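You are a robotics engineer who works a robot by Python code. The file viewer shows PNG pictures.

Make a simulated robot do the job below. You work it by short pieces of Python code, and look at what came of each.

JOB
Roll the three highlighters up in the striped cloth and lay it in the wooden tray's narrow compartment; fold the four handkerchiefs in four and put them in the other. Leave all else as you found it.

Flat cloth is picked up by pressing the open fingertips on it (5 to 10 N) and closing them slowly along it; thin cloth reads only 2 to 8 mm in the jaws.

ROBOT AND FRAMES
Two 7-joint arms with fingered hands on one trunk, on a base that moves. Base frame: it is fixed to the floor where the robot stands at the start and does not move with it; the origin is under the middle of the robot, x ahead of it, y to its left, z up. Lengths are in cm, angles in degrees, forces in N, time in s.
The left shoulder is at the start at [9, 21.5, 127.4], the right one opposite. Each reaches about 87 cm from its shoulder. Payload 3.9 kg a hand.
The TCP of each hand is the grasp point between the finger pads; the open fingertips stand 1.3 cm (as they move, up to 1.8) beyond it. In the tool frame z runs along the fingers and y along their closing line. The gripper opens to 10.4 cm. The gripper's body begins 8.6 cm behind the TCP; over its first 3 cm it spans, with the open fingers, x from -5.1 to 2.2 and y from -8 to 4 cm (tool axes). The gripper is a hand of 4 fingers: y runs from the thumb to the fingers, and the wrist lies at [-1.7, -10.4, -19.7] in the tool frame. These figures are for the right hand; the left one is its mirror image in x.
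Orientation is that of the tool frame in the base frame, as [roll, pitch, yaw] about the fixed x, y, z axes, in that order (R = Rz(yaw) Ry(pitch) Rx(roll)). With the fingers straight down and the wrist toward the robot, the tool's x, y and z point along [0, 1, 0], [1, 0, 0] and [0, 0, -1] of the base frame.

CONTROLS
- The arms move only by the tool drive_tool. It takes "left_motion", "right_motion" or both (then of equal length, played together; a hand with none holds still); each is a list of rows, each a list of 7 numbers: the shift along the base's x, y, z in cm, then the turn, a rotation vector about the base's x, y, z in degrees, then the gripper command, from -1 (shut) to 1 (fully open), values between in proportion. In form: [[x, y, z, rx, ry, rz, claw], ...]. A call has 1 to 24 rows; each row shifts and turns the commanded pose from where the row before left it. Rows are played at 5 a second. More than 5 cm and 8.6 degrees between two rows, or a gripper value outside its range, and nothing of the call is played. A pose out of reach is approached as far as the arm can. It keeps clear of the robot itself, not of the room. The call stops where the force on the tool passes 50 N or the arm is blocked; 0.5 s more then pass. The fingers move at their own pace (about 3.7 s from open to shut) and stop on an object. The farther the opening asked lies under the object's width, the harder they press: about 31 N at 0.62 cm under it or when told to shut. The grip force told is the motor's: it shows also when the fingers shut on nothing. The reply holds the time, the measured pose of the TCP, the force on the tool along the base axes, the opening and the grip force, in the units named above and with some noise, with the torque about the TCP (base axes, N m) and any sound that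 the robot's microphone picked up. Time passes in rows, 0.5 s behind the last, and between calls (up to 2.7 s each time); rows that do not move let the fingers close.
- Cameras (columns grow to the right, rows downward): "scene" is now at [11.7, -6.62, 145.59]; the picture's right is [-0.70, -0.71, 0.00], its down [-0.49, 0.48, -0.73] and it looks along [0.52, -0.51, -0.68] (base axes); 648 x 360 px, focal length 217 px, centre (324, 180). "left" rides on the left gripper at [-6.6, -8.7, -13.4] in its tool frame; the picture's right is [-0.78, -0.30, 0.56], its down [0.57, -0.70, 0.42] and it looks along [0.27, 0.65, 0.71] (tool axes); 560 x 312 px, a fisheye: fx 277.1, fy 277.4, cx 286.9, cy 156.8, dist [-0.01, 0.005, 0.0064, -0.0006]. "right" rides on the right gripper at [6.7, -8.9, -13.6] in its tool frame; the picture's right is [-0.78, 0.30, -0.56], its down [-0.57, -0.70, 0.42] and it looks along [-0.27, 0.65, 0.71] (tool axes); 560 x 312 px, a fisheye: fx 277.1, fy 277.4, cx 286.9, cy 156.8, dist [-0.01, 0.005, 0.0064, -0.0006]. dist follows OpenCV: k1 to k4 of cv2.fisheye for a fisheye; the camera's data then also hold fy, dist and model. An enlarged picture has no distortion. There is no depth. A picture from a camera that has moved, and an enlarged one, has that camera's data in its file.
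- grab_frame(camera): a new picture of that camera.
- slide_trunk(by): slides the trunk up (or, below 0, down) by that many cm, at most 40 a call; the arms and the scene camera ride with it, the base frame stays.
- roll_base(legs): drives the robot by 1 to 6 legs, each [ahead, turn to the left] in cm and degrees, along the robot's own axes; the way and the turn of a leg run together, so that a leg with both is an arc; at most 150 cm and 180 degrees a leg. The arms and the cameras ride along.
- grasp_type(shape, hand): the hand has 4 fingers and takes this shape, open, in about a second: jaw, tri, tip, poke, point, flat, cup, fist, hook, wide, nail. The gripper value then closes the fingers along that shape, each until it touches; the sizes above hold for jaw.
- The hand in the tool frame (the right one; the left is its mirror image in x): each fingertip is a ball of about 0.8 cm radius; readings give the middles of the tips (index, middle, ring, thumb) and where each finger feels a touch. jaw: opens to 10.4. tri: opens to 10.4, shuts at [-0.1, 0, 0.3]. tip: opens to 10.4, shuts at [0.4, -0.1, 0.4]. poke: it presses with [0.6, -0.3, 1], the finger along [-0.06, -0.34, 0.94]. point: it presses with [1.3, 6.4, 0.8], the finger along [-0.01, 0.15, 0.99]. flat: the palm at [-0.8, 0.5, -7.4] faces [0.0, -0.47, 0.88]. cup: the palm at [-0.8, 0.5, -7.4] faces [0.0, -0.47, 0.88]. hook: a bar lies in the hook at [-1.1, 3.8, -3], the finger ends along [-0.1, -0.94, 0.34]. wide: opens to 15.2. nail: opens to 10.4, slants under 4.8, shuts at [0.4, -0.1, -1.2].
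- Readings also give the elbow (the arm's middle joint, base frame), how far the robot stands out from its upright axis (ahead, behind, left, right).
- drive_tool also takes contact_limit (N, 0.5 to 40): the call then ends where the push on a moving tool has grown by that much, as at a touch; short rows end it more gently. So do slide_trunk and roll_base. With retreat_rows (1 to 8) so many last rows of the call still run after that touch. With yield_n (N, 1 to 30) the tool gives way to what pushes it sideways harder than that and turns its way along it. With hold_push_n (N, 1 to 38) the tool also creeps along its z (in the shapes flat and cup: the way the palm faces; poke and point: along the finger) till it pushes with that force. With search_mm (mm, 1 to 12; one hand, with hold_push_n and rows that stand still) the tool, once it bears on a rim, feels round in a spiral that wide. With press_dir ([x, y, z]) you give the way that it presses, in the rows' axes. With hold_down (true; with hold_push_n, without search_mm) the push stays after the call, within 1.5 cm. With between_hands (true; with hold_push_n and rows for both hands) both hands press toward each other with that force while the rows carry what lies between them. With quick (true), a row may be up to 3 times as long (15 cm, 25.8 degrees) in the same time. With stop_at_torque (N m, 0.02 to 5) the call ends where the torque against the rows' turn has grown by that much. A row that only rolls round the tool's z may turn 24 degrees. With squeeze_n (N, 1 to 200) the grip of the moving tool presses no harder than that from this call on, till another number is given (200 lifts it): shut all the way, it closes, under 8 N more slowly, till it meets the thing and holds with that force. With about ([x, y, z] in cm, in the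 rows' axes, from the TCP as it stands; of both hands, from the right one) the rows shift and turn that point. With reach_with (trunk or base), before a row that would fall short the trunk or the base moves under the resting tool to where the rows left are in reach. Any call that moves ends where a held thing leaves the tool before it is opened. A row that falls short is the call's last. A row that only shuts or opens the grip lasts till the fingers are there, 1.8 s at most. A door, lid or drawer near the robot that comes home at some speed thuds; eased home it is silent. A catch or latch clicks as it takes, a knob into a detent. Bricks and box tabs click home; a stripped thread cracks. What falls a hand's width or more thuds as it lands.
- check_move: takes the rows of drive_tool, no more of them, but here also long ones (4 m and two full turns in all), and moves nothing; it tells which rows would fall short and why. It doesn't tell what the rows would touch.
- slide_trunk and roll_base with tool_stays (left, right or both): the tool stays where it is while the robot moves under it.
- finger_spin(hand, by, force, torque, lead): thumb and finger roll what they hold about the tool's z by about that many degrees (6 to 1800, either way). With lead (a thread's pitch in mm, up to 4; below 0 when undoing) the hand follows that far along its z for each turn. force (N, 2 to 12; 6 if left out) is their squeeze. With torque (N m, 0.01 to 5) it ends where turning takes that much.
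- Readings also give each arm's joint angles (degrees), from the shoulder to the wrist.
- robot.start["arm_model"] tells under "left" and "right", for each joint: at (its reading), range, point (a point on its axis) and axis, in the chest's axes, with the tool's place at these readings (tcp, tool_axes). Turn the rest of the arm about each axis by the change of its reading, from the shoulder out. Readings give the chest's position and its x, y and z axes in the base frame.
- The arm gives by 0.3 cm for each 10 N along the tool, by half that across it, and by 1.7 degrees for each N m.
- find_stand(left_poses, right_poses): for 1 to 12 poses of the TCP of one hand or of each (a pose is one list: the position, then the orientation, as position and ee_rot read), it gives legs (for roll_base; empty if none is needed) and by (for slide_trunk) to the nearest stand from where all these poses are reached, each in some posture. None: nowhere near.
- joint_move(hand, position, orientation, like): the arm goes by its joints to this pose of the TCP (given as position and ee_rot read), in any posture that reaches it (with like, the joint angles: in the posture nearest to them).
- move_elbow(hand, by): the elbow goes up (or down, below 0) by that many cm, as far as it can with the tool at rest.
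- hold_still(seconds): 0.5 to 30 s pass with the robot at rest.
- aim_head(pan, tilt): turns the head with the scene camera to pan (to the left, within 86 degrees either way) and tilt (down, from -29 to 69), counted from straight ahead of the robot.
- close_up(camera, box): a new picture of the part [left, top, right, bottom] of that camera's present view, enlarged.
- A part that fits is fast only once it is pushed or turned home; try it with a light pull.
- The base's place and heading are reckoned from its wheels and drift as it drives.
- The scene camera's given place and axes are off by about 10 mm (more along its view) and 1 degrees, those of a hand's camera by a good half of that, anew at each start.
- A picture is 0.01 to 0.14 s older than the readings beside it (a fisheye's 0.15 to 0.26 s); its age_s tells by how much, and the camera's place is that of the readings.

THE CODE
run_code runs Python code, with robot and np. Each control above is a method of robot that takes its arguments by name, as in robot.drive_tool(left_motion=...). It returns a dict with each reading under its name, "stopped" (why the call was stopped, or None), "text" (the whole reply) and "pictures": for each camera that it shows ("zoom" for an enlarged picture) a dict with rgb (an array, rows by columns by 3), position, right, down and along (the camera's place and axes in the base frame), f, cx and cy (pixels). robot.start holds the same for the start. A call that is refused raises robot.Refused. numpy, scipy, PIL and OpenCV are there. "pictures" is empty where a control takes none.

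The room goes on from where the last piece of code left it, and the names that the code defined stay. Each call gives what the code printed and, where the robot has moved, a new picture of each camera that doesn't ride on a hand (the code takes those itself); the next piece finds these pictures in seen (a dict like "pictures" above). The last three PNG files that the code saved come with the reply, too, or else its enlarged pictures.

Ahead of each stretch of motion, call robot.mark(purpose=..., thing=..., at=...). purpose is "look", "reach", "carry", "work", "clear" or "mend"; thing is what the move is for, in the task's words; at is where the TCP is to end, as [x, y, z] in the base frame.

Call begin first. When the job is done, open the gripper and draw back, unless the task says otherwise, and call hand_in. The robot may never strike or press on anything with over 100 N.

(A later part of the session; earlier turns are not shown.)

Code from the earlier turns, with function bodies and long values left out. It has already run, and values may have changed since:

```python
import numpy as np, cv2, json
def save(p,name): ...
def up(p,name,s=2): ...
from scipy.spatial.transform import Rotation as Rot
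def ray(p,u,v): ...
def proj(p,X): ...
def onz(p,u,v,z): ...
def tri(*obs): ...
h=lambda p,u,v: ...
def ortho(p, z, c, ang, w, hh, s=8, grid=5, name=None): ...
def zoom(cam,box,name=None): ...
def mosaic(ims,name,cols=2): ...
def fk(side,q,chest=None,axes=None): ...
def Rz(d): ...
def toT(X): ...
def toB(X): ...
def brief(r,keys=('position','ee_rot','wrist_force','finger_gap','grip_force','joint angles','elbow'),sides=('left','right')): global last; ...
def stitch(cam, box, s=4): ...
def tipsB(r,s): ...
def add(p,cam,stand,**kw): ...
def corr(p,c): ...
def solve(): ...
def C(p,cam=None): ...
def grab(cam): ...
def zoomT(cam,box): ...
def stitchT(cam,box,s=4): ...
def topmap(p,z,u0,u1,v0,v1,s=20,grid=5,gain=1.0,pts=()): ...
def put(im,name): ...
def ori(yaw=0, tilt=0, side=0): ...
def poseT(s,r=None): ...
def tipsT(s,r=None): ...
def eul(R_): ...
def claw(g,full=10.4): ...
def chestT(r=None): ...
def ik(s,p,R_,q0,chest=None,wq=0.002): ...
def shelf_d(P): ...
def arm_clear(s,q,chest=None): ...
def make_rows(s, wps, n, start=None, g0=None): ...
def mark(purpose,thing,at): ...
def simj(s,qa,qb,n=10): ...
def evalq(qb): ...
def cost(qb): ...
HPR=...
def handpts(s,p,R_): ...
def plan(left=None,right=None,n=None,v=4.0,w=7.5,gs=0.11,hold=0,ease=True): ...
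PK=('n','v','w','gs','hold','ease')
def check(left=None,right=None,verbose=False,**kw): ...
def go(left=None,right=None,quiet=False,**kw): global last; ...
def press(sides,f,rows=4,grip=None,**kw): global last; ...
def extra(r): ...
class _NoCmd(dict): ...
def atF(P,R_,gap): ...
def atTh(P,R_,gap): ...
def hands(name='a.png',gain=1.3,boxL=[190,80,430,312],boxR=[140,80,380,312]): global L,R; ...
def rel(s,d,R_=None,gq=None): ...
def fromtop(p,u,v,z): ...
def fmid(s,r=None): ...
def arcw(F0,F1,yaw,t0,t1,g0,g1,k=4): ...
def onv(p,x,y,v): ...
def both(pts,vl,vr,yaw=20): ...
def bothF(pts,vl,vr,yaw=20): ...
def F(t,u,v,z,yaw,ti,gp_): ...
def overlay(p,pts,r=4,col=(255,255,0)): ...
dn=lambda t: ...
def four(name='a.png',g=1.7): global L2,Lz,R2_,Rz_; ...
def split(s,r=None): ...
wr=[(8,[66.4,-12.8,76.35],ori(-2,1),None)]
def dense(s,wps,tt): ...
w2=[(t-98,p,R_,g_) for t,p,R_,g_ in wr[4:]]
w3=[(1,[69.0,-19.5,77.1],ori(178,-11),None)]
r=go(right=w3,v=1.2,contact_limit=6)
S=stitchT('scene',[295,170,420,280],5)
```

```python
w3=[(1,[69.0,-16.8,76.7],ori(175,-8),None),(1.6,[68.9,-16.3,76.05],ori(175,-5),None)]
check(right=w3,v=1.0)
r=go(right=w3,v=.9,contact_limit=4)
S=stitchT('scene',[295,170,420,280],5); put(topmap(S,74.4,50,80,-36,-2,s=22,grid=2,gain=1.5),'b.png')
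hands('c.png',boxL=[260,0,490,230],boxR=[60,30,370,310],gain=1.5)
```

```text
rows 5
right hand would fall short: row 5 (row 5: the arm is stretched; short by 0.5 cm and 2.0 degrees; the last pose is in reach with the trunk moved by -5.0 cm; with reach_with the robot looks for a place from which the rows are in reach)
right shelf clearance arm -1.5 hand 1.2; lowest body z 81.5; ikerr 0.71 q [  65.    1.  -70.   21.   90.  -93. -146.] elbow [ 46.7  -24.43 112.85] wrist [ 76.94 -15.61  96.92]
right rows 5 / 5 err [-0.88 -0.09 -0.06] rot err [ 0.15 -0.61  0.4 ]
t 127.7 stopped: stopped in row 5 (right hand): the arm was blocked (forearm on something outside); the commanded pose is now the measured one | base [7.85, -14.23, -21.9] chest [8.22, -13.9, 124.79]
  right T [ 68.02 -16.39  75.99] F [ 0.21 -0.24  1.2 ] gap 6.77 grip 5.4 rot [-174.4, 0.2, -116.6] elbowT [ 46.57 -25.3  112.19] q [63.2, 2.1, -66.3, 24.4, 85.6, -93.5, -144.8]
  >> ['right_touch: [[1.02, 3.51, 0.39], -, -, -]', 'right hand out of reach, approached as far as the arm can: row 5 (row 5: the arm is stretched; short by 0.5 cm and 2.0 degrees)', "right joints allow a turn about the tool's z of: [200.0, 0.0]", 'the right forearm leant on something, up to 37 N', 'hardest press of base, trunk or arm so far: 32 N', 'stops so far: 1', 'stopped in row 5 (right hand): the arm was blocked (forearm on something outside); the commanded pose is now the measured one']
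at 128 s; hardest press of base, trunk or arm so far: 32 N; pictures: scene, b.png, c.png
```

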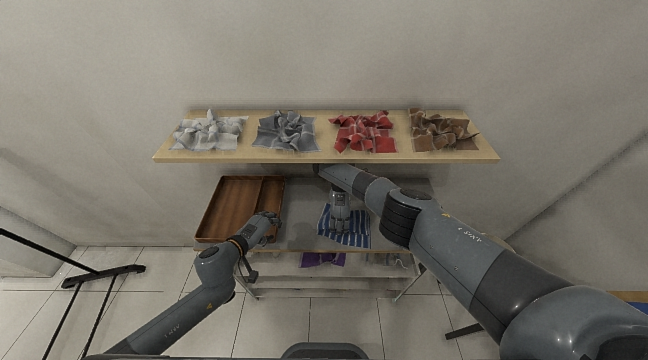

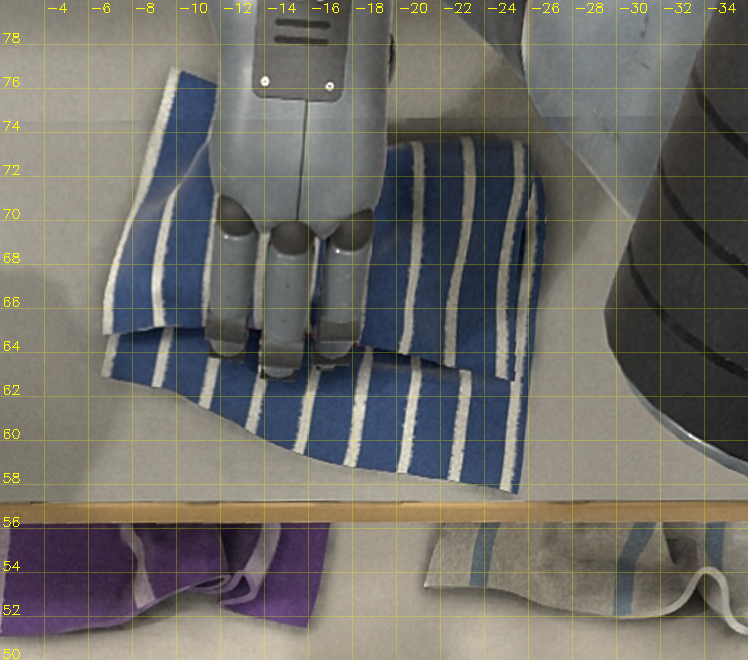

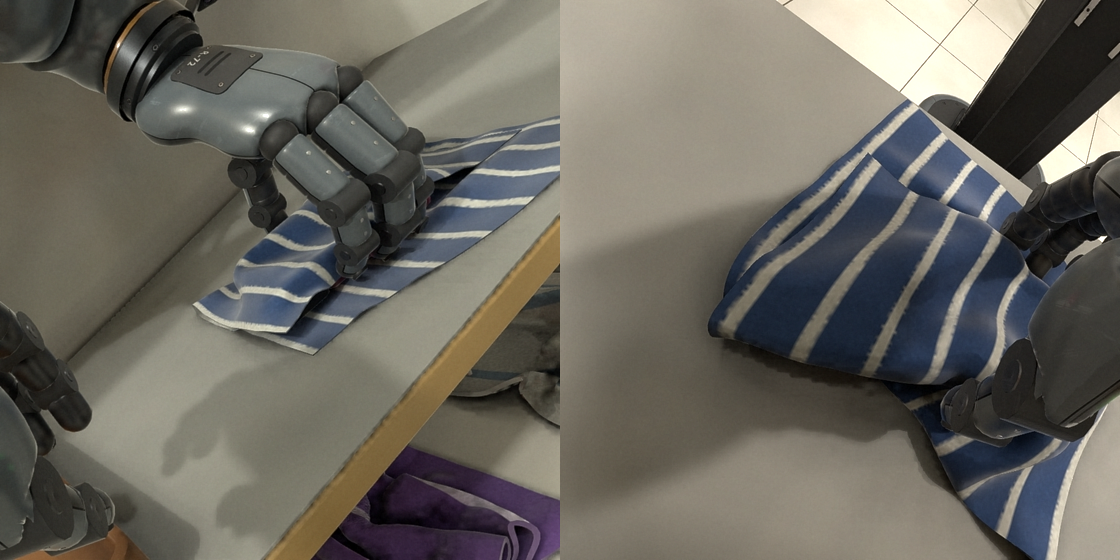

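```python
def audit(left=None,right=None,**kw):
    out,paths=plan(left,right,**kw); n=len(list(out.values())[0]); o2=out; msg=[]
    if n>24:
        idx=np.round(np.linspace(0,n,25)).astype(int); o2={}
        for s,(pp,rr) in paths.items():
            o2[s+'_motion']=[[float(a) for a in (*toB(pp[j]-pp[i]),*toB(np.degrees(Rot.from_matrix(rr[j]@rr[i].T).as_rotvec())),0)] for i,j in zip(idx[:-1],idx[1:])]
    t=robot.check_move(**o2)['text']
    if 'every row is in reach' not in t: msg.append(t)
    for s,(pp,rr) in paths.items():
        q=np.array(last[s+'_joint angles']);cls=[];hs=[]
        for p,R_ in zip(pp,rr):
            q,e=ik(s,p,R_,q); cls.append(arm_clear(s,q)[0]); hs.append((shelf_d(handpts(s,p,R_))-HPR[:,3]).min())
        if min(cls[1:])<min(1.0,cls[0]-.05): msg.append('%s arm-shelf %.1f'%(s,min(cls)))
        if not ONSHELF and min(hs[1:])<min(.8,hs[0]-.05): msg.append('%s hand-shelf %.1f'%(s,min(hs)))
    full={s:(paths[s] if s in paths else ([poseT(s)[0]]*(n+1),[poseT(s)[1]]*(n+1))) for s in ('left','right')}
    d=min((np.linalg.norm(handpts('left',pl,Rl)[:,None]-handpts('right',pr,Rr)[None],axis=-1)-HPR[:,3][:,None]-HPR[:,3][None]).min() for pl,Rl,pr,Rr in zip(*full['left'],*full['right']))
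    if d<HH: msg.append('hand-hand %.1f'%d)
    return msg
ONSHELF=False; HH=0.5
_go=go
def go(left=None,right=None,force=False,**kw):
    msg=audit(left,right,**{k:kw[k] for k in PK if k in kw})
    if msg:
        print('AUDIT:',msg)
        if not force: raise RuntimeError('move not made')
    return _go(left,right,**kw)
mark('mend','striped cloth: free the forearm from the shelf',poseT('right')[0])
r=robot.slide_trunk(by=-6,tool_stays='both'); brief(r); extra(r)
print(arm_clear('right',np.array(r['right_joint angles'])))
```

```text
t 129.3 stopped: None | base [7.85, -14.23, -21.9] chest [8.3, -13.9, 118.77]
  left T [59.96  7.1  81.69] F [-0.39 -0.37  0.2 ] gap 2.55 grip 0.0 rot [152.5, 0.0, 43.0] elbowT [ 16.64  35.96 101.9 ] q [-12.8, 57.6, -36.1, 120.3, -27.9, -18.6, 69.6]
  right T [ 68.13 -16.42  76.01] F [0.24 0.21 2.2 ] gap 6.73 grip 4.8 rot [-174.4, 0.2, -116.6] elbowT [ 47.66 -32.81 106.7 ] q [61.0, 16.8, -63.2, 53.2, 87.2, -99.8, -130.6]
  >> ['right_touch: [[1.12, 3.41, 0.38], -, -, -]', 'the right forearm leant on something, up to 10 N', 'hardest press of base, trunk or arm so far: 32 N', 'stops so far: 1']
(0.8392256598285011, array([ 47.64, -32.77, 106.7 ]), array([ 76.66, -15.42,  96.6 ]))
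at 129 s; hardest press of base, trunk or arm so far: 32 N; pictures: scene
```

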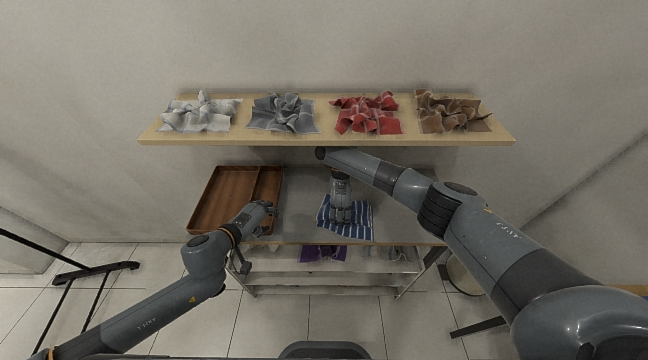

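```python
r=robot.move_elbow(hand='right',by=-3); brief(r,sides=['right']); extra(r)
mark('mend','striped cloth: pull the slack out of the under layer',[61,-7,76])
wl=[F(1,62.5,-2,80,-22,22,3.5),F(2,63.0,-7.6,77.3,-20,14,5),F(2.6,63.1,-8.0,75.7,-20,12,5.5)]
pr=poseT('right')[0]
wr=[(2,pr,None,None),(2.6,pr+[0,0,.35],None,None)]
check(wl,wr,v=2.5)
r=go(wl,wr,v=2.5)
print(tipsT('left'))
hands('c.png',boxL=[220,40,460,280],boxR=[60,30,370,310],gain=1.5)
put(topmap(grab('left'),74.2,54,80,-26,0,s=22,grid=1,gain=1.5),'b.png')
```

```text
t 130.2 stopped: None | base [7.85, -14.23, -21.9] chest [8.31, -13.91, 118.67]
  right T [ 68.17 -16.36  75.99] F [-0.05 -0.67  2.9 ] gap 6.73 grip 5.5 rot [-174.4, 0.2, -116.5] elbowT [ 46.08 -31.32 103.92] q [54.9, 11.5, -48.2, 51.9, 71.0, -106.9, -132.4]
  >> ['right_touch: [[1.14, 3.5, 0.44], -, -, -]', 'hardest press of base, trunk or arm so far: 32 N', 'stops so far: 1']
rows 9
every row is in reach
left shelf clearance arm 19.3 hand 14.6; lowest body z 79.0; ikerr 0.00 q [  9.  36. -59. 112. -15. -52.  59.] elbow [26.01 27.3  94.35] wrist [46.84 -0.29 92.42]
right shelf clearance arm 1.8 hand 2.6; lowest body z 81.5; ikerr 0.00 q [  55.   12.  -48.   53.   71. -107. -132.] elbow [ 46.12 -31.47 103.91] wrist [ 76.74 -15.42  96.93]
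hand-hand clearance 0.3
AUDIT: ['hand-hand 0.3']
Traceback (most recent call last):
  File "code75", line 8, in <module>
    r=go(wl,wr,v=2.5)
  File "code74", line 26, in go
    if not force: raise RuntimeError('move not made')
                  ^^^^^^^^^^^^^^^^^^^^^^^^^^^^^^^^^^^
RuntimeError: move not made
at 130 s; hardest press of base, trunk or arm so far: 32 N; pictures: scene
```

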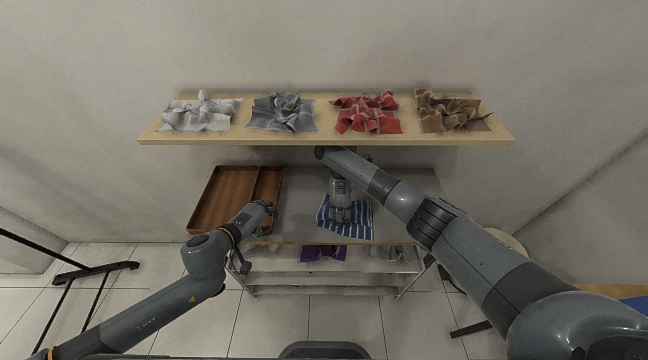

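```python
wl=[F(1,62.5,-2,80,-22,24,4.5),F(2,63.0,-7.3,77.6,-18,22,7),F(2.6,63.1,-7.7,75.7,-18,22,7.2)]
r=go(wl,wr,v=2.5,gs=.1)
print(tipsT('left'))
hands('c.png',boxL=[220,40,460,280],boxR=[60,30,370,310],gain=1.5)
S=stitchT('scene',[295,170,400,270],5)
put(np.hstack([topmap(grab('left'),74.2,54,80,-28,0,s=22,grid=1,gain=1.5),topmap(S,74.4,54,80,-28,0,s=22,grid=1,gain=1.5)]),'b.png')
```

```text
left rows 11 / 11 err [ 0.03 -0.05  0.03] rot err [-0.03  0.22 -0.09]
right rows 11 / 11 err [-0.04  0.04 -0.04] rot err [-0.12 -0.19 -0.1 ]
t 133.0 stopped: None | base [7.86, -14.23, -21.9] chest [8.33, -13.93, 118.76]
  left T [59.05 -6.42 74.46] F [-0.35 -0.47  0.2 ] gap 7.22 grip 0.0 rot [158.2, 0.1, 49.9] elbowT [20.57 25.91 93.  ] q [-1.9, 32.3, -54.7, 107.3, -36.9, -40.3, 67.6]
  right T [ 68.13 -16.32  76.3 ] F [-0.19 -0.07 -0.6 ] gap 6.73 grip 5.2 rot [-174.2, 0.1, -116.6] elbowT [ 46.44 -31.93 104.41] q [55.7, 13.1, -51.0, 53.4, 74.2, -105.8, -131.2]
  >> ['right_touch: [[1.14, 3.46, 0.4], -, -, -]', "left joints allow a turn about the tool's z of: [220.0, -70.0]", "right joints allow a turn about the tool's z of: [180.0, -60.0]", 'hardest press of base, trunk or arm so far: 32 N', 'stops so far: 1']
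[[62.7  -8.76 75.7 ]
 [63.42 -6.7  75.72]
 [64.   -4.56 76.04]
 [55.25 -5.16 72.49]]
at 133 s; hardest press of base, trunk or arm so far: 32 N; pictures: scene, c.png, b.png
```

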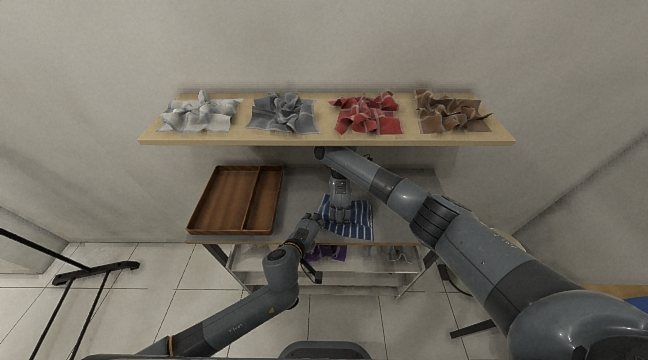

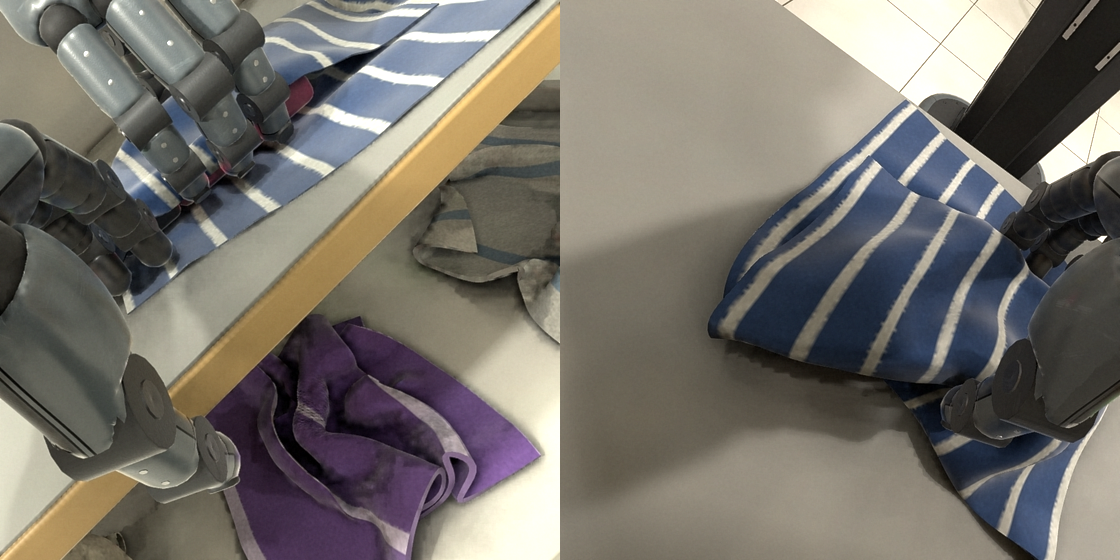

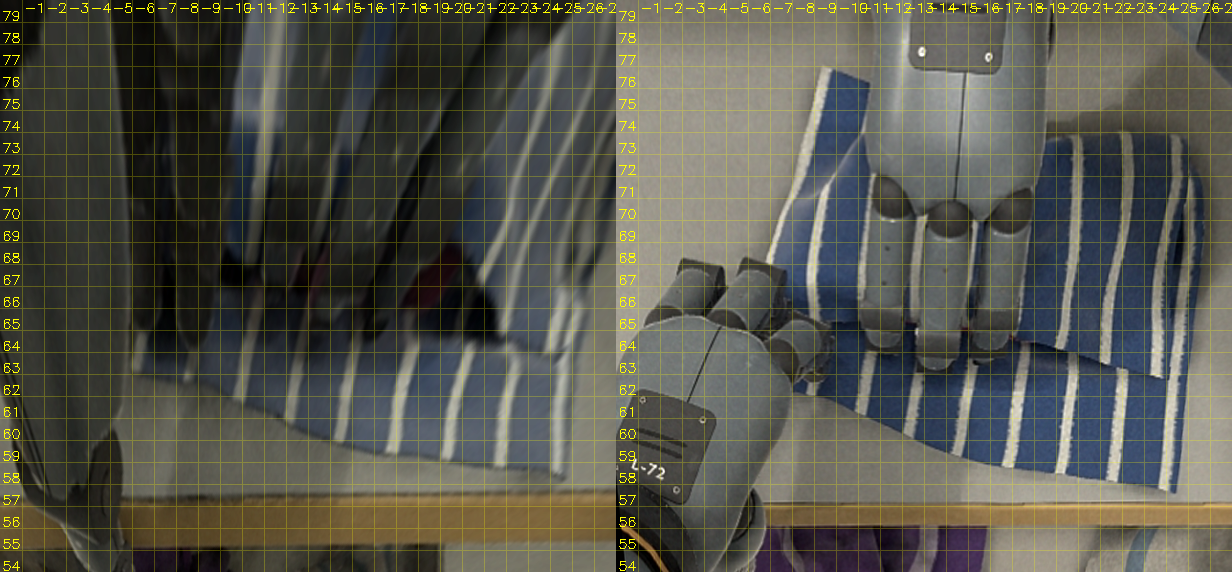

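```python
HH=-.5
r=go([F(1,63.7,-7.6,75.25,-18,22,7.2)],n=2,quiet=True)
r=press(['left'],3,4,press_dir=[0,0,-1])
r=go([(1,*rel('left',[-5.9,.3,0]))],v=.7,hold_push_n=3,press_dir=[0,0,-1])
print(tipsT('left'))
hands('c.png',boxL=[220,0,480,260],boxR=[60,30,370,310],gain=1.5)
S=stitchT('scene',[295,170,400,270],5)
put(topmap(S,74.4,52,80,-28,0,s=24,grid=1,gain=1.5),'b.png')
```

```text
>> ['right_touch: [[1.07, 3.51, 0.41], -, -, -]', "left joints allow a turn about the tool's z of: [230.0, -70.0]", 'hardest press of base, trunk or arm so far: 32 N', 'stops so far: 1']
t 134.8 stopped: None | base [7.85, -14.23, -21.9] chest [8.31, -13.94, 118.76]
  left T [59.67 -6.23 73.91] F [-0.85 -0.02  2.4 ] gap 7.25 grip 0.0 rot [157.5, -0.1, 50.3] elbowT [20.5  25.55 92.79] q [-2.1, 31.3, -53.9, 105.2, -38.7, -38.8, 68.9]
  >> ['left_mean force: [-0.82, 0.22, 2.08]', 'right_mean force: [0.04, -0.09, -0.66]', 'right_touch: [[1.05, 3.46, 0.42], -, -, -]', 'hardest press of base, trunk or arm so far: 32 N', 'stops so far: 1']
  tips left [[63.33, -8.55, 75.2], [64.03, -6.48, 75.23], [64.59, -4.34, 75.55], [55.89, -5.0, 71.89]]
left rows 10 / 10 err [-0.09  0.01  0.09] rot err [-0.03 -0.1   0.1 ]
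t 137.3 stopped: None | base [7.86, -14.23, -21.9] chest [8.31, -13.93, 118.76]
  left T [53.68 -5.93 74.  ] F [0.54 0.   3.1 ] gap 7.22 grip 0.1 rot [157.4, -0.1, 50.4] elbowT [15.27 26.24 93.49] q [-11.9, 33.2, -54.5, 111.2, -47.8, -38.7, 71.2]
  >> ['right_touch: [[1.05, 3.49, 0.45], -, -, -]', "left joints allow a turn about the tool's z of: [210.0, -70.0]", 'hardest press of base, trunk or arm so far: 32 N', 'stops so far: 1']
[[57.34 -8.23 75.3 ]
 [58.04 -6.17 75.33]
 [58.59 -4.03 75.65]
 [49.9  -4.7  71.98]]
at 137 s; hardest press of base, trunk or arm so far: 32 N; pictures: scene, c.png, b.png
```

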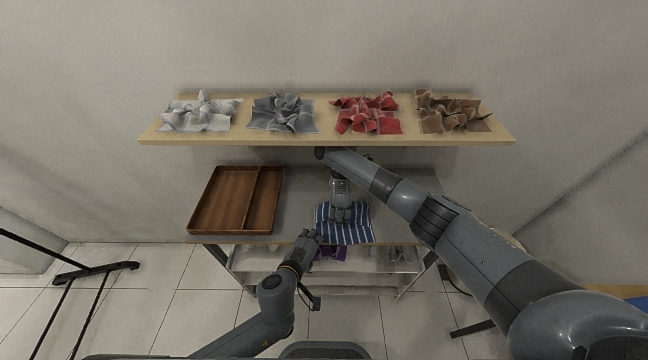

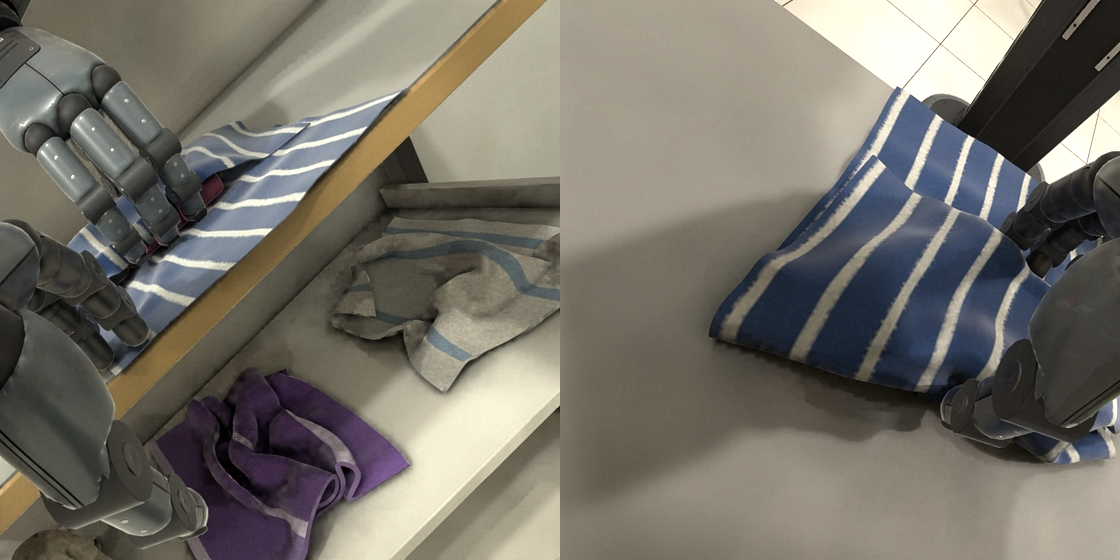

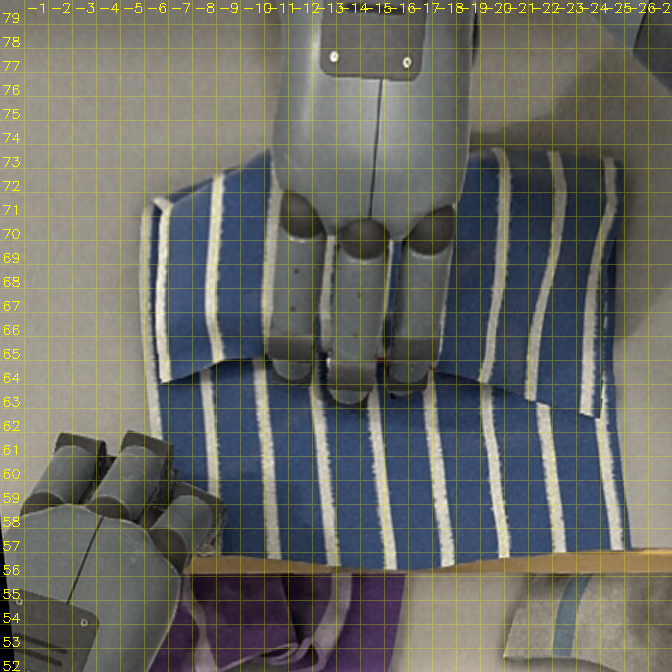

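```python
pr=poseT('right')[0]
mark('clear','striped cloth',[62,-22,78.5])
r=go(right=[(.4,pr+[0,0,-.4],ori(175.5,-4),None),(1,pr+[0,0,-.35],ori(175.5,-4),claw(8.6))],n=6,hold=1,contact_limit=6)
wr=[(1,pr+[0,0,1.2],ori(175.5,-7),claw(8.6)),(2,[65,-18.5,77.9],ori(172,-6),claw(8)),(3,[61,-23,78.6],ori(150,0),claw(6.5))]
check(right=wr,v=2)
r=go(right=wr,v=2)
S=stitchT('scene',[295,170,400,270],5)
put(topmap(S,74.4,52,80,-28,0,s=24,grid=1,gain=1.5),'b.png')
hands('c.png',boxL=[220,0,480,260],boxR=[60,30,370,310],gain=1.5)
```

```text
right rows 7 / 7 err [ 0.   -0.03  0.01] rot err [ 0.01  0.1  -0.09]
t 139.5 stopped: None | base [7.86, -14.23, -21.9] chest [8.3, -13.93, 118.72]
  right T [ 68.11 -16.35  75.97] F [ 1.15 -0.18  1.6 ] gap 8.66 grip 0.0 rot [-176.1, 0.0, -116.6] elbowT [ 47.21 -31.18 105.71] q [59.3, 12.7, -56.1, 48.2, 80.6, -104.1, -132.9]
  >> ["right joints allow a turn about the tool's z of: [200.0, -60.0]", 'hardest press of base, trunk or arm so far: 32 N', 'stops so far: 1']
rows 8
every row is in reach
right shelf clearance arm 0.7 hand 1.0; lowest body z 81.4; ikerr 0.00 q [  39.   35.  -43.   87.   88. -103. -102.] elbow [ 40.66 -44.66 101.7 ] wrist [ 70.89 -26.76  98.26]
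AUDIT: ['right arm-shelf 0.7']
Traceback (most recent call last):
  File "code78", line 7, in <module>
    r=go(right=wr,v=2)
  File "code74", line 26, in go
    if not force: raise RuntimeError('move not made')
                  ^^^^^^^^^^^^^^^^^^^^^^^^^^^^^^^^^^^
RuntimeError: move not made
at 140 s; hardest press of base, trunk or arm so far: 32 N; pictures: scene
```

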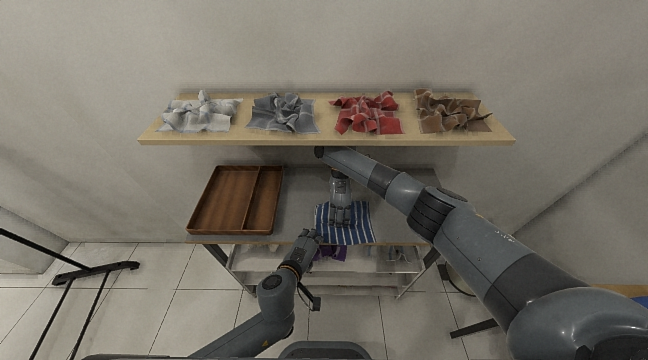

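```python
pr=poseT('right')[0]
wr=[(1,pr+[-.4,0,1.05],ori(175.5,-8),claw(8.6)),(2,[64,-18,77.2],ori(174,-7),claw(8.4)),(3,[60.5,-22,78.2],ori(155,-2),claw(7))]
check(right=wr,v=2.5)
m=audit(right=wr,v=2.5); print(m)
assert all('arm-shelf' in x and float(x.split()[-1])>.5 for x in m)
r=_go(right=wr,v=2.5)
S=stitchT('scene',[295,170,400,270],5)
put(topmap(S,74.4,52,80,-28,0,s=24,grid=1,gain=1.5),'b.png')
hands('c.png',boxL=[220,0,480,260],boxR=[60,30,370,310],gain=1.5)
```

```text
rows 7
every row is in reach
right shelf clearance arm 1.1 hand 1.3; lowest body z 81.4; ikerr 0.00 q [  40.   34.  -45.   88.   86. -103. -104.] elbow [ 40.86 -44.16 101.56] wrist [ 70.05 -24.59  98.21]
[]
right rows 7 / 7 err [ 0.   -0.03 -0.05] rot err [0.13 0.05 0.01]
t 141.4 stopped: None | base [7.86, -14.23, -21.9] chest [8.31, -13.93, 118.71]
  right T [ 60.5  -22.03  78.15] F [0.15 0.17 0.1 ] gap 6.92 grip 0.1 rot [-178.1, 0.1, -137.0] elbowT [ 41.34 -44.67 102.38] q [41.2, 36.0, -47.8, 88.4, 88.0, -101.4, -103.9]
  >> ["right joints allow a turn about the tool's z of: [210.0, -100.0]", 'hardest press of base, trunk or arm so far: 32 N', 'stops so far: 1']
at 141 s; hardest press of base, trunk or arm so far: 32 N; pictures: scene, b.png, c.png
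```

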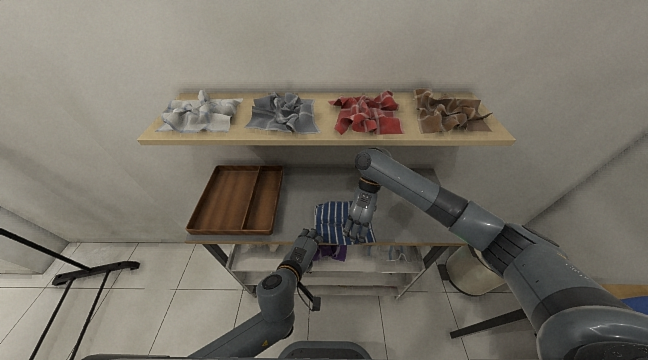

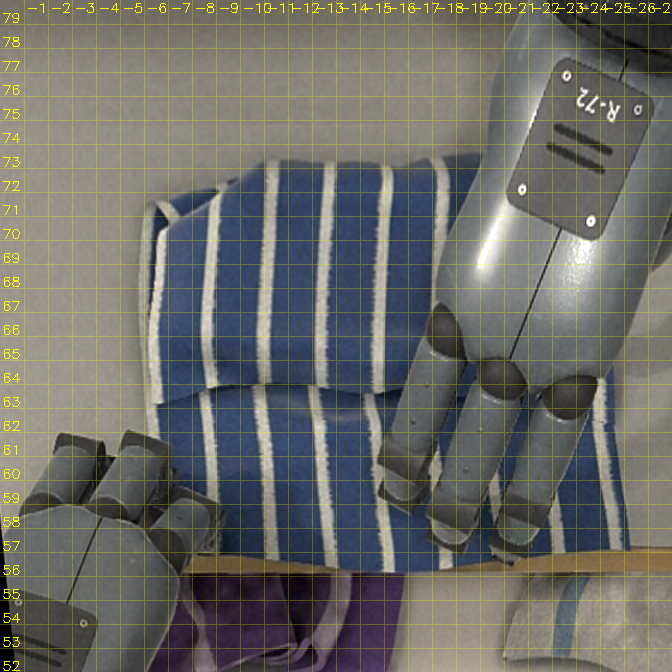

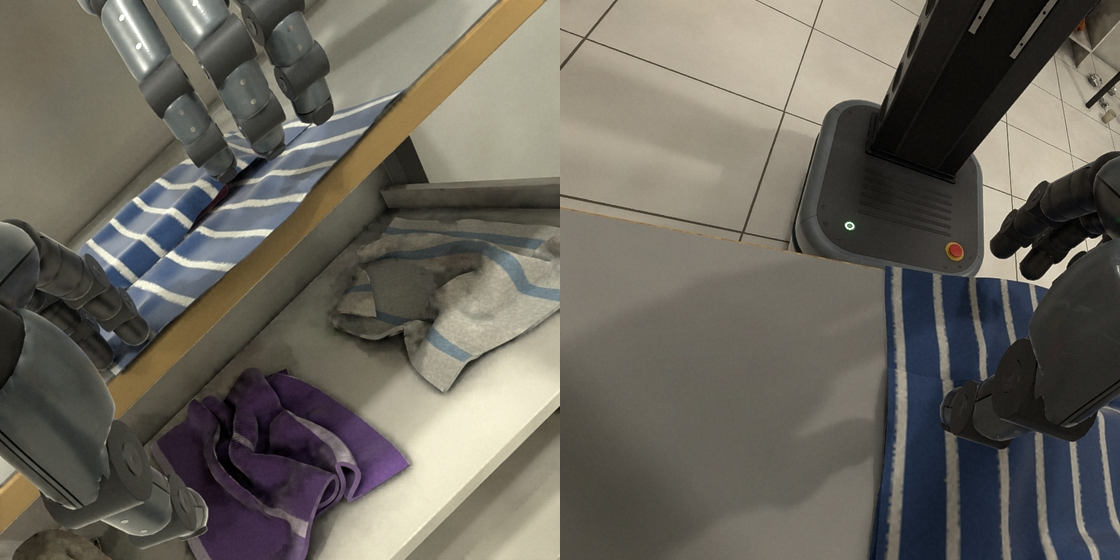

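```python
HH=.5
mark('reach','striped cloth, free edge',[57,-22,74.8])
fl=fmid('left')
wl=[F(1,fl[0]+.1,fl[1],76.3,-18,22,6.8),F(3,58.8,-8.8,76.4,-20,24,4),F(5,59.0,-9.2,75.55,-20,25,3.2)]
wr=[(1.2,[58.5,-25,79],ori(120,4),claw(6)),(3,[57,-26,78.5],ori(62,14),claw(4.2)),F(4.3,59.0,-21.8,76.6,26,23,3.2),F(5,59.2,-21.2,75.55,20,25,3.2)]
check(wl,wr,v=2.5,w=8)
r=go(wl,wr,v=2.5,w=8)
hands('c.png',boxL=[220,0,480,260],boxR=[90,0,350,260],gain=1.4)
put(np.hstack([topmap(grab('left'),74.3,52,70,-28,-2,s=24,grid=1,gain=1.4),topmap(grab('right'),74.3,52,70,-28,-2,s=24,grid=1,gain=1.4)]),'b.png')
```

```text
rows 19
every row is in reach
left shelf clearance arm 26.6 hand 21.5; lowest body z 76.1; ikerr 0.00 q [ -6.  30. -55. 108. -46. -37.  70.] elbow [18.09 24.92 92.49] wrist [40.62 -0.72 88.3 ]
right shelf clearance arm 2.2 hand 1.4; lowest body z 76.7; ikerr 0.00 q [-33.   2. -23. 121.   8. -29. -18.] elbow [  6.29 -30.99  92.82] wrist [ 40.82 -29.68  88.31]
hand-hand clearance 5.6
left rows 19 / 19 err [-0.01 -0.02 -0.16] rot err [ 0.49  0.46 -0.49]
right rows 19 / 19 err [-0.03 -0.02  0.02] rot err [-0.13  0.06  0.21]
t 145.7 stopped: None | base [7.86, -14.23, -21.9] chest [8.32, -13.95, 118.82]
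  left T [56.73 -8.4  74.74] F [-0.3  -0.34  0.6 ] gap 3.15 grip 0.1 rot [155.6, -0.3, 47.5] elbowT [18.13 24.81 92.61] q [-6.4, 30.0, -54.9, 107.6, -44.5, -37.3, 68.1]
  right T [ 56.91 -22.04  74.92] F [ 0.06  0.13 -0.3 ] gap 3.33 grip 0.0 rot [155.1, 0.1, 88.2] elbowT [  6.51 -33.72  92.8 ] q [-31.2, 7.4, -24.9, 119.7, 3.0, -27.0, -8.1]
  >> ["left joints allow a turn about the tool's z of: [210.0, -60.0]", "right joints allow a turn about the tool's z of: [10.0, -310.0]", 'hardest press of base, trunk or arm so far: 32 N', 'stops so far: 1']
at 146 s; hardest press of base, trunk or arm so far: 32 N; pictures: scene, c.png, b.png
```

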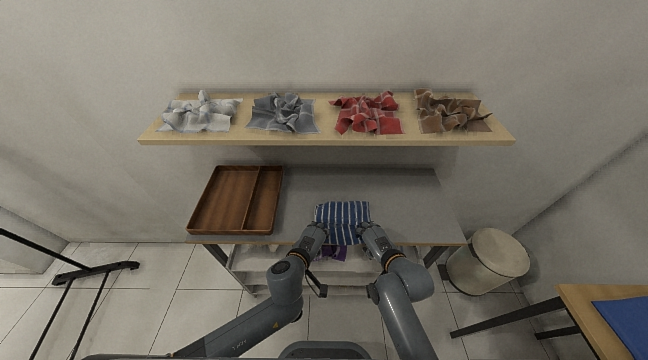

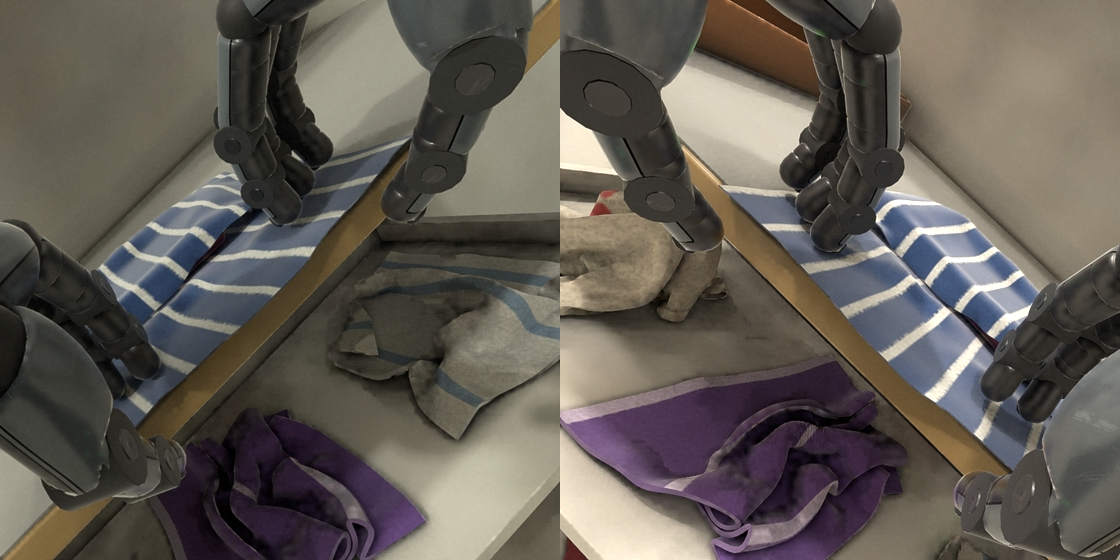

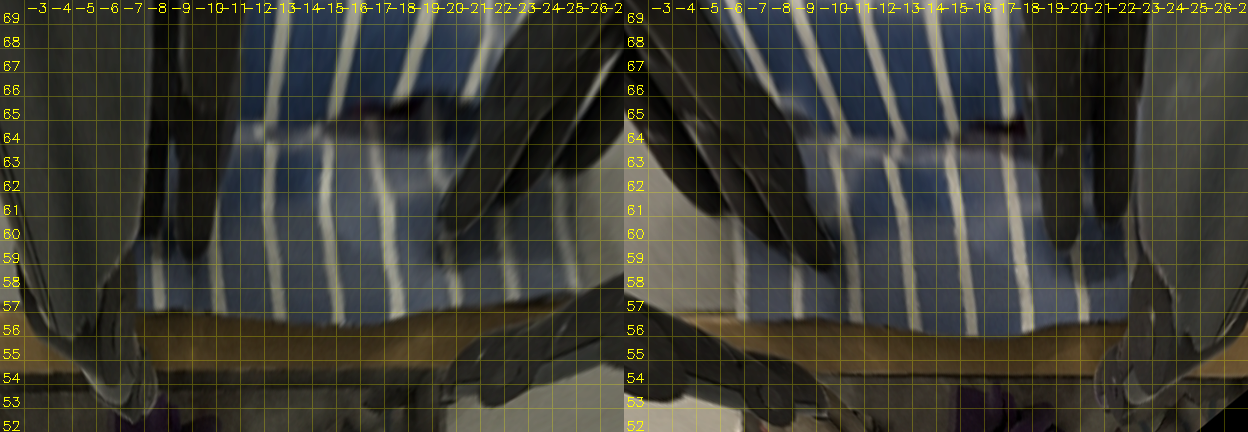

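```python
mark('work','striped cloth, free edge',[56.5,-21.8,75.3])
r=go([F(1,59.6,-9.2,75.3,-20,25,3.2)],[F(1,59.7,-21.2,75.25,20,25,3.2)],n=2,quiet=True)
r=press(['left','right'],3,3,press_dir=[0,0,-1])
r=go([(1,*rel('left',[-1.45,0,0]))],[(1,*rel('right',[-1.45,0,0]))],v=.5,hold_push_n=3,press_dir=[0,0,-1],quiet=True)
def Th(t,u,v,z,yaw,ti,gp_): return (t,atTh([u,v,z],ori(yaw,ti),gp_),ori(yaw,ti),claw(gp_))
fl,fr=fmid('left'),fmid('right'); print(fl,fr)
wl=[F(.3,fl[0],-9.2,fl[2]+.35,-20,28,3.2),F(1,58.4,-9.2,fl[2]+.4,-20,46,3.2)]
wr=[F(.3,fr[0],-21.2,fr[2]+.35,20,28,3.2),F(1,58.4,-21.2,fr[2]+.4,20,46,3.2)]
r=go(wl,wr,w=6)
print(tipsT('left'),tipsT('right'))
four(g=1.4)
```

```text
>> ["left joints allow a turn about the tool's z of: [210.0, -60.0]", "right joints allow a turn about the tool's z of: [10.0, -310.0]", 'hardest press of base, trunk or arm so far: 32 N', 'stops so far: 1']
t 147.6 stopped: None | base [7.85, -14.23, -21.9] chest [8.24, -13.91, 118.79]
  left T [57.33 -8.39 74.61] F [-0.97  0.26  4.1 ] gap 3.29 grip 0.0 rot [154.7, 0.0, 48.0] elbowT [18.19 24.4  92.41] q [-6.4, 29.0, -54.0, 106.1, -46.1, -36.0, 69.6]
  right T [ 57.43 -22.04  74.37] F [ 0.13 -0.06  2.8 ] gap 3.44 grip 0.1 rot [154.8, 0.3, 87.7] elbowT [  7.21 -34.62  92.6 ] q [-29.6, 9.2, -25.7, 117.3, -0.7, -25.0, -2.5]
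  >> ['left_mean force: [-0.65, 0.03, 2.66]', 'right_mean force: [0.1, -0.16, 1.21]', 'hardest press of base, trunk or arm so far: 32 N', 'stops so far: 1']
  tips left [[59.25, -9.99, 75.34], [59.94, -8.19, 75.4], [60.51, -6.04, 75.65], [55.36, -7.62, 73.32]]
  tips right [[59.32, -20.38, 75.11], [60.0, -22.37, 75.11], [60.54, -24.31, 75.39], [55.44, -22.8, 73.13]]
  >> ["left joints allow a turn about the tool's z of: [200.0, -60.0]", "right joints allow a turn about the tool's z of: [10.0, -80.0]", 'hardest press of base, trunk or arm so far: 32 N', 'stops so far: 1']
[58.11 -9.12 75.2 ] [ 58.38 -21.22  75.12]
left rows 5 / 5 err [-0.03  0.04 -0.17] rot err [-0.37  0.45  0.3 ]
right rows 5 / 5 err [-0.05 -0.04 -0.14] rot err [-0.01  0.32  0.31]
t 150.3 stopped: None | base [7.85, -14.23, -21.9] chest [8.32, -13.96, 118.72]
  left T [56.48 -8.47 73.97] F [-0.04 -0.45  0.  ] gap 3.26 grip 0.1 rot [134.3, 0.5, 48.3] elbowT [17.32 25.43 92.8 ] q [-8.2, 31.1, -51.1, 93.3, -105.7, -32.7, 128.4]
  right T [ 56.46 -21.93  73.92] F [ 0.43 -0.26 -0.1 ] gap 3.4 grip 0.0 rot [134.3, -0.1, 88.3] elbowT [  5.48 -36.82  93.69] q [-32.8, 14.2, -27.4, 108.1, 5.6, 9.8, -6.0]
  >> ["left joints allow a turn about the tool's z of: [160.0, -80.0]", "right joints allow a turn about the tool's z of: [20.0, -150.0]", 'hardest press of base, trunk or arm so far: 32 N', 'stops so far: 1']
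[[58.14 -9.98 75.48]
 [58.76 -8.11 75.42]
 [59.18 -5.92 75.68]
 [55.05 -7.93 72.03]] [[ 57.95 -20.4   75.44]
 [ 58.68 -22.25  75.39]
 [ 59.13 -24.35  75.61]
 [ 55.   -22.51  72.01]]
at 150 s; hardest press of base, trunk or arm so far: 32 N; pictures: scene, a.png
```

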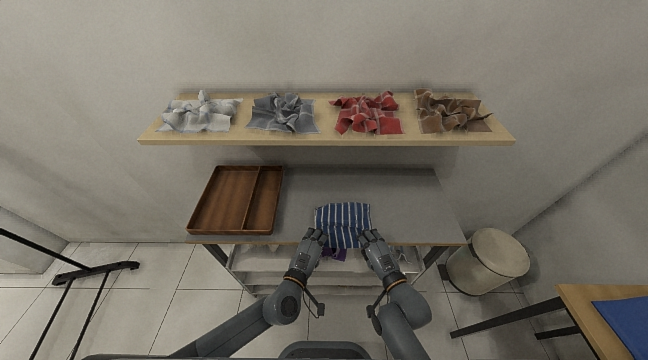

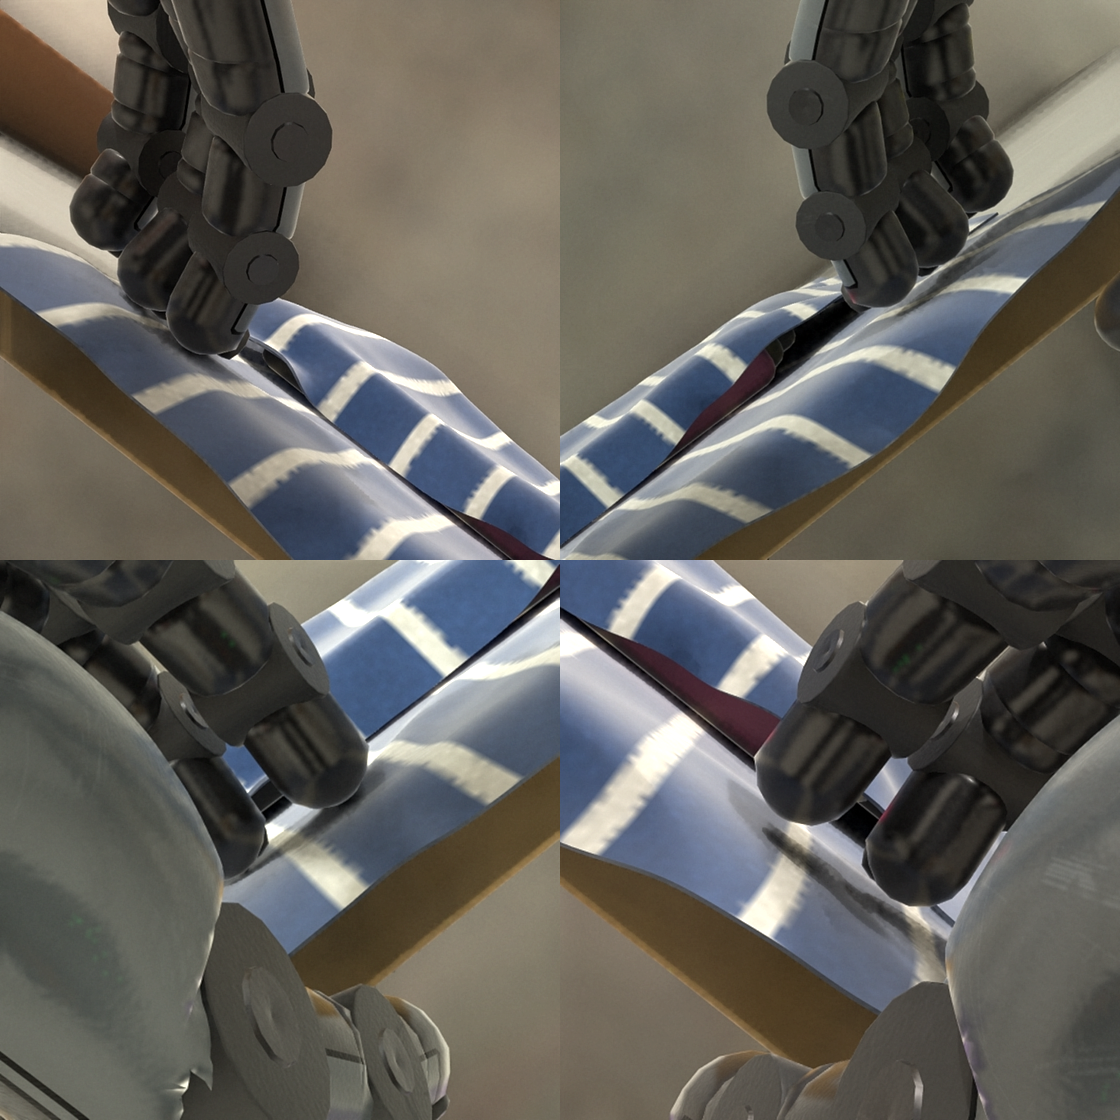

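```python
wl=[Th(.8,56.2,-8.3,72.6,-20,46,2.6),Th(2,56.2,-8.4,73.8,-20,44,1.3),Th(3,56.1,-8.5,74.65,-20,42,0)]
wr=[Th(.8,56.1,-22.1,72.6,20,46,2.6),Th(2,56.1,-22.0,73.8,20,44,1.3),Th(3,56.0,-21.9,74.6,20,42,0)]
r=go(wl,wr,n=12,hold=3,squeeze_n=15)
print(tipsT('left'),tipsT('right'))
four(g=1.4)
S=stitchT('scene',[295,170,400,270],5)
put(topmap(S,75.6,52,80,-28,0,s=24,grid=1,gain=1.5),'b.png')
```

```text
left rows 15 / 15 err [-0.01 -0.06  0.07] rot err [-0.08 -0.5   0.01]
right rows 15 / 15 err [-0.02  0.08 -0.03] rot err [ 0.32  0.01 -0.09]
t 153.7 stopped: None | base [7.85, -14.23, -21.9] chest [8.29, -13.93, 118.72]
  left T [56.51 -8.71 75.5 ] F [-2.02 -0.6   1.6 ] gap 0.0 grip 0.4 rot [137.5, -0.1, 48.0] elbowT [15.59 24.65 92.61] q [-11.6, 29.2, -47.9, 98.0, -98.3, -27.1, 116.7]
  right T [ 56.4  -21.67  75.35] F [ 0.78  0.21 -0.2 ] gap 0.0 grip 14.7 rot [137.9, -0.3, 87.9] elbowT [  4.82 -35.91  93.89] q [-34.4, 12.6, -27.0, 113.2, 3.8, 1.7, -5.7]
  >> ['left_mean force: [-1.02, -0.1, 0.14]', 'left_touch: [-, -, -, [0.15, -0.46, 0.93]]', 'right_mean force: [0.81, -0.03, 0.02]', "left joints allow a turn about the tool's z of: [150.0, -70.0]", "right joints allow a turn about the tool's z of: [10.0, -220.0]", 'hardest press of base, trunk or arm so far: 32 N', 'stops so far: 1']
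[[57.01 -9.57 75.66]
 [57.5  -7.89 75.43]
 [57.63 -5.99 75.51]
 [56.19 -8.68 74.67]] [[ 56.62 -20.89  75.31]
 [ 57.37 -22.54  75.2 ]
 [ 57.37 -24.37  75.26]
 [ 56.06 -21.89  74.48]]
at 154 s; hardest press of base, trunk or arm so far: 32 N; pictures: scene, a.png, b.png
```

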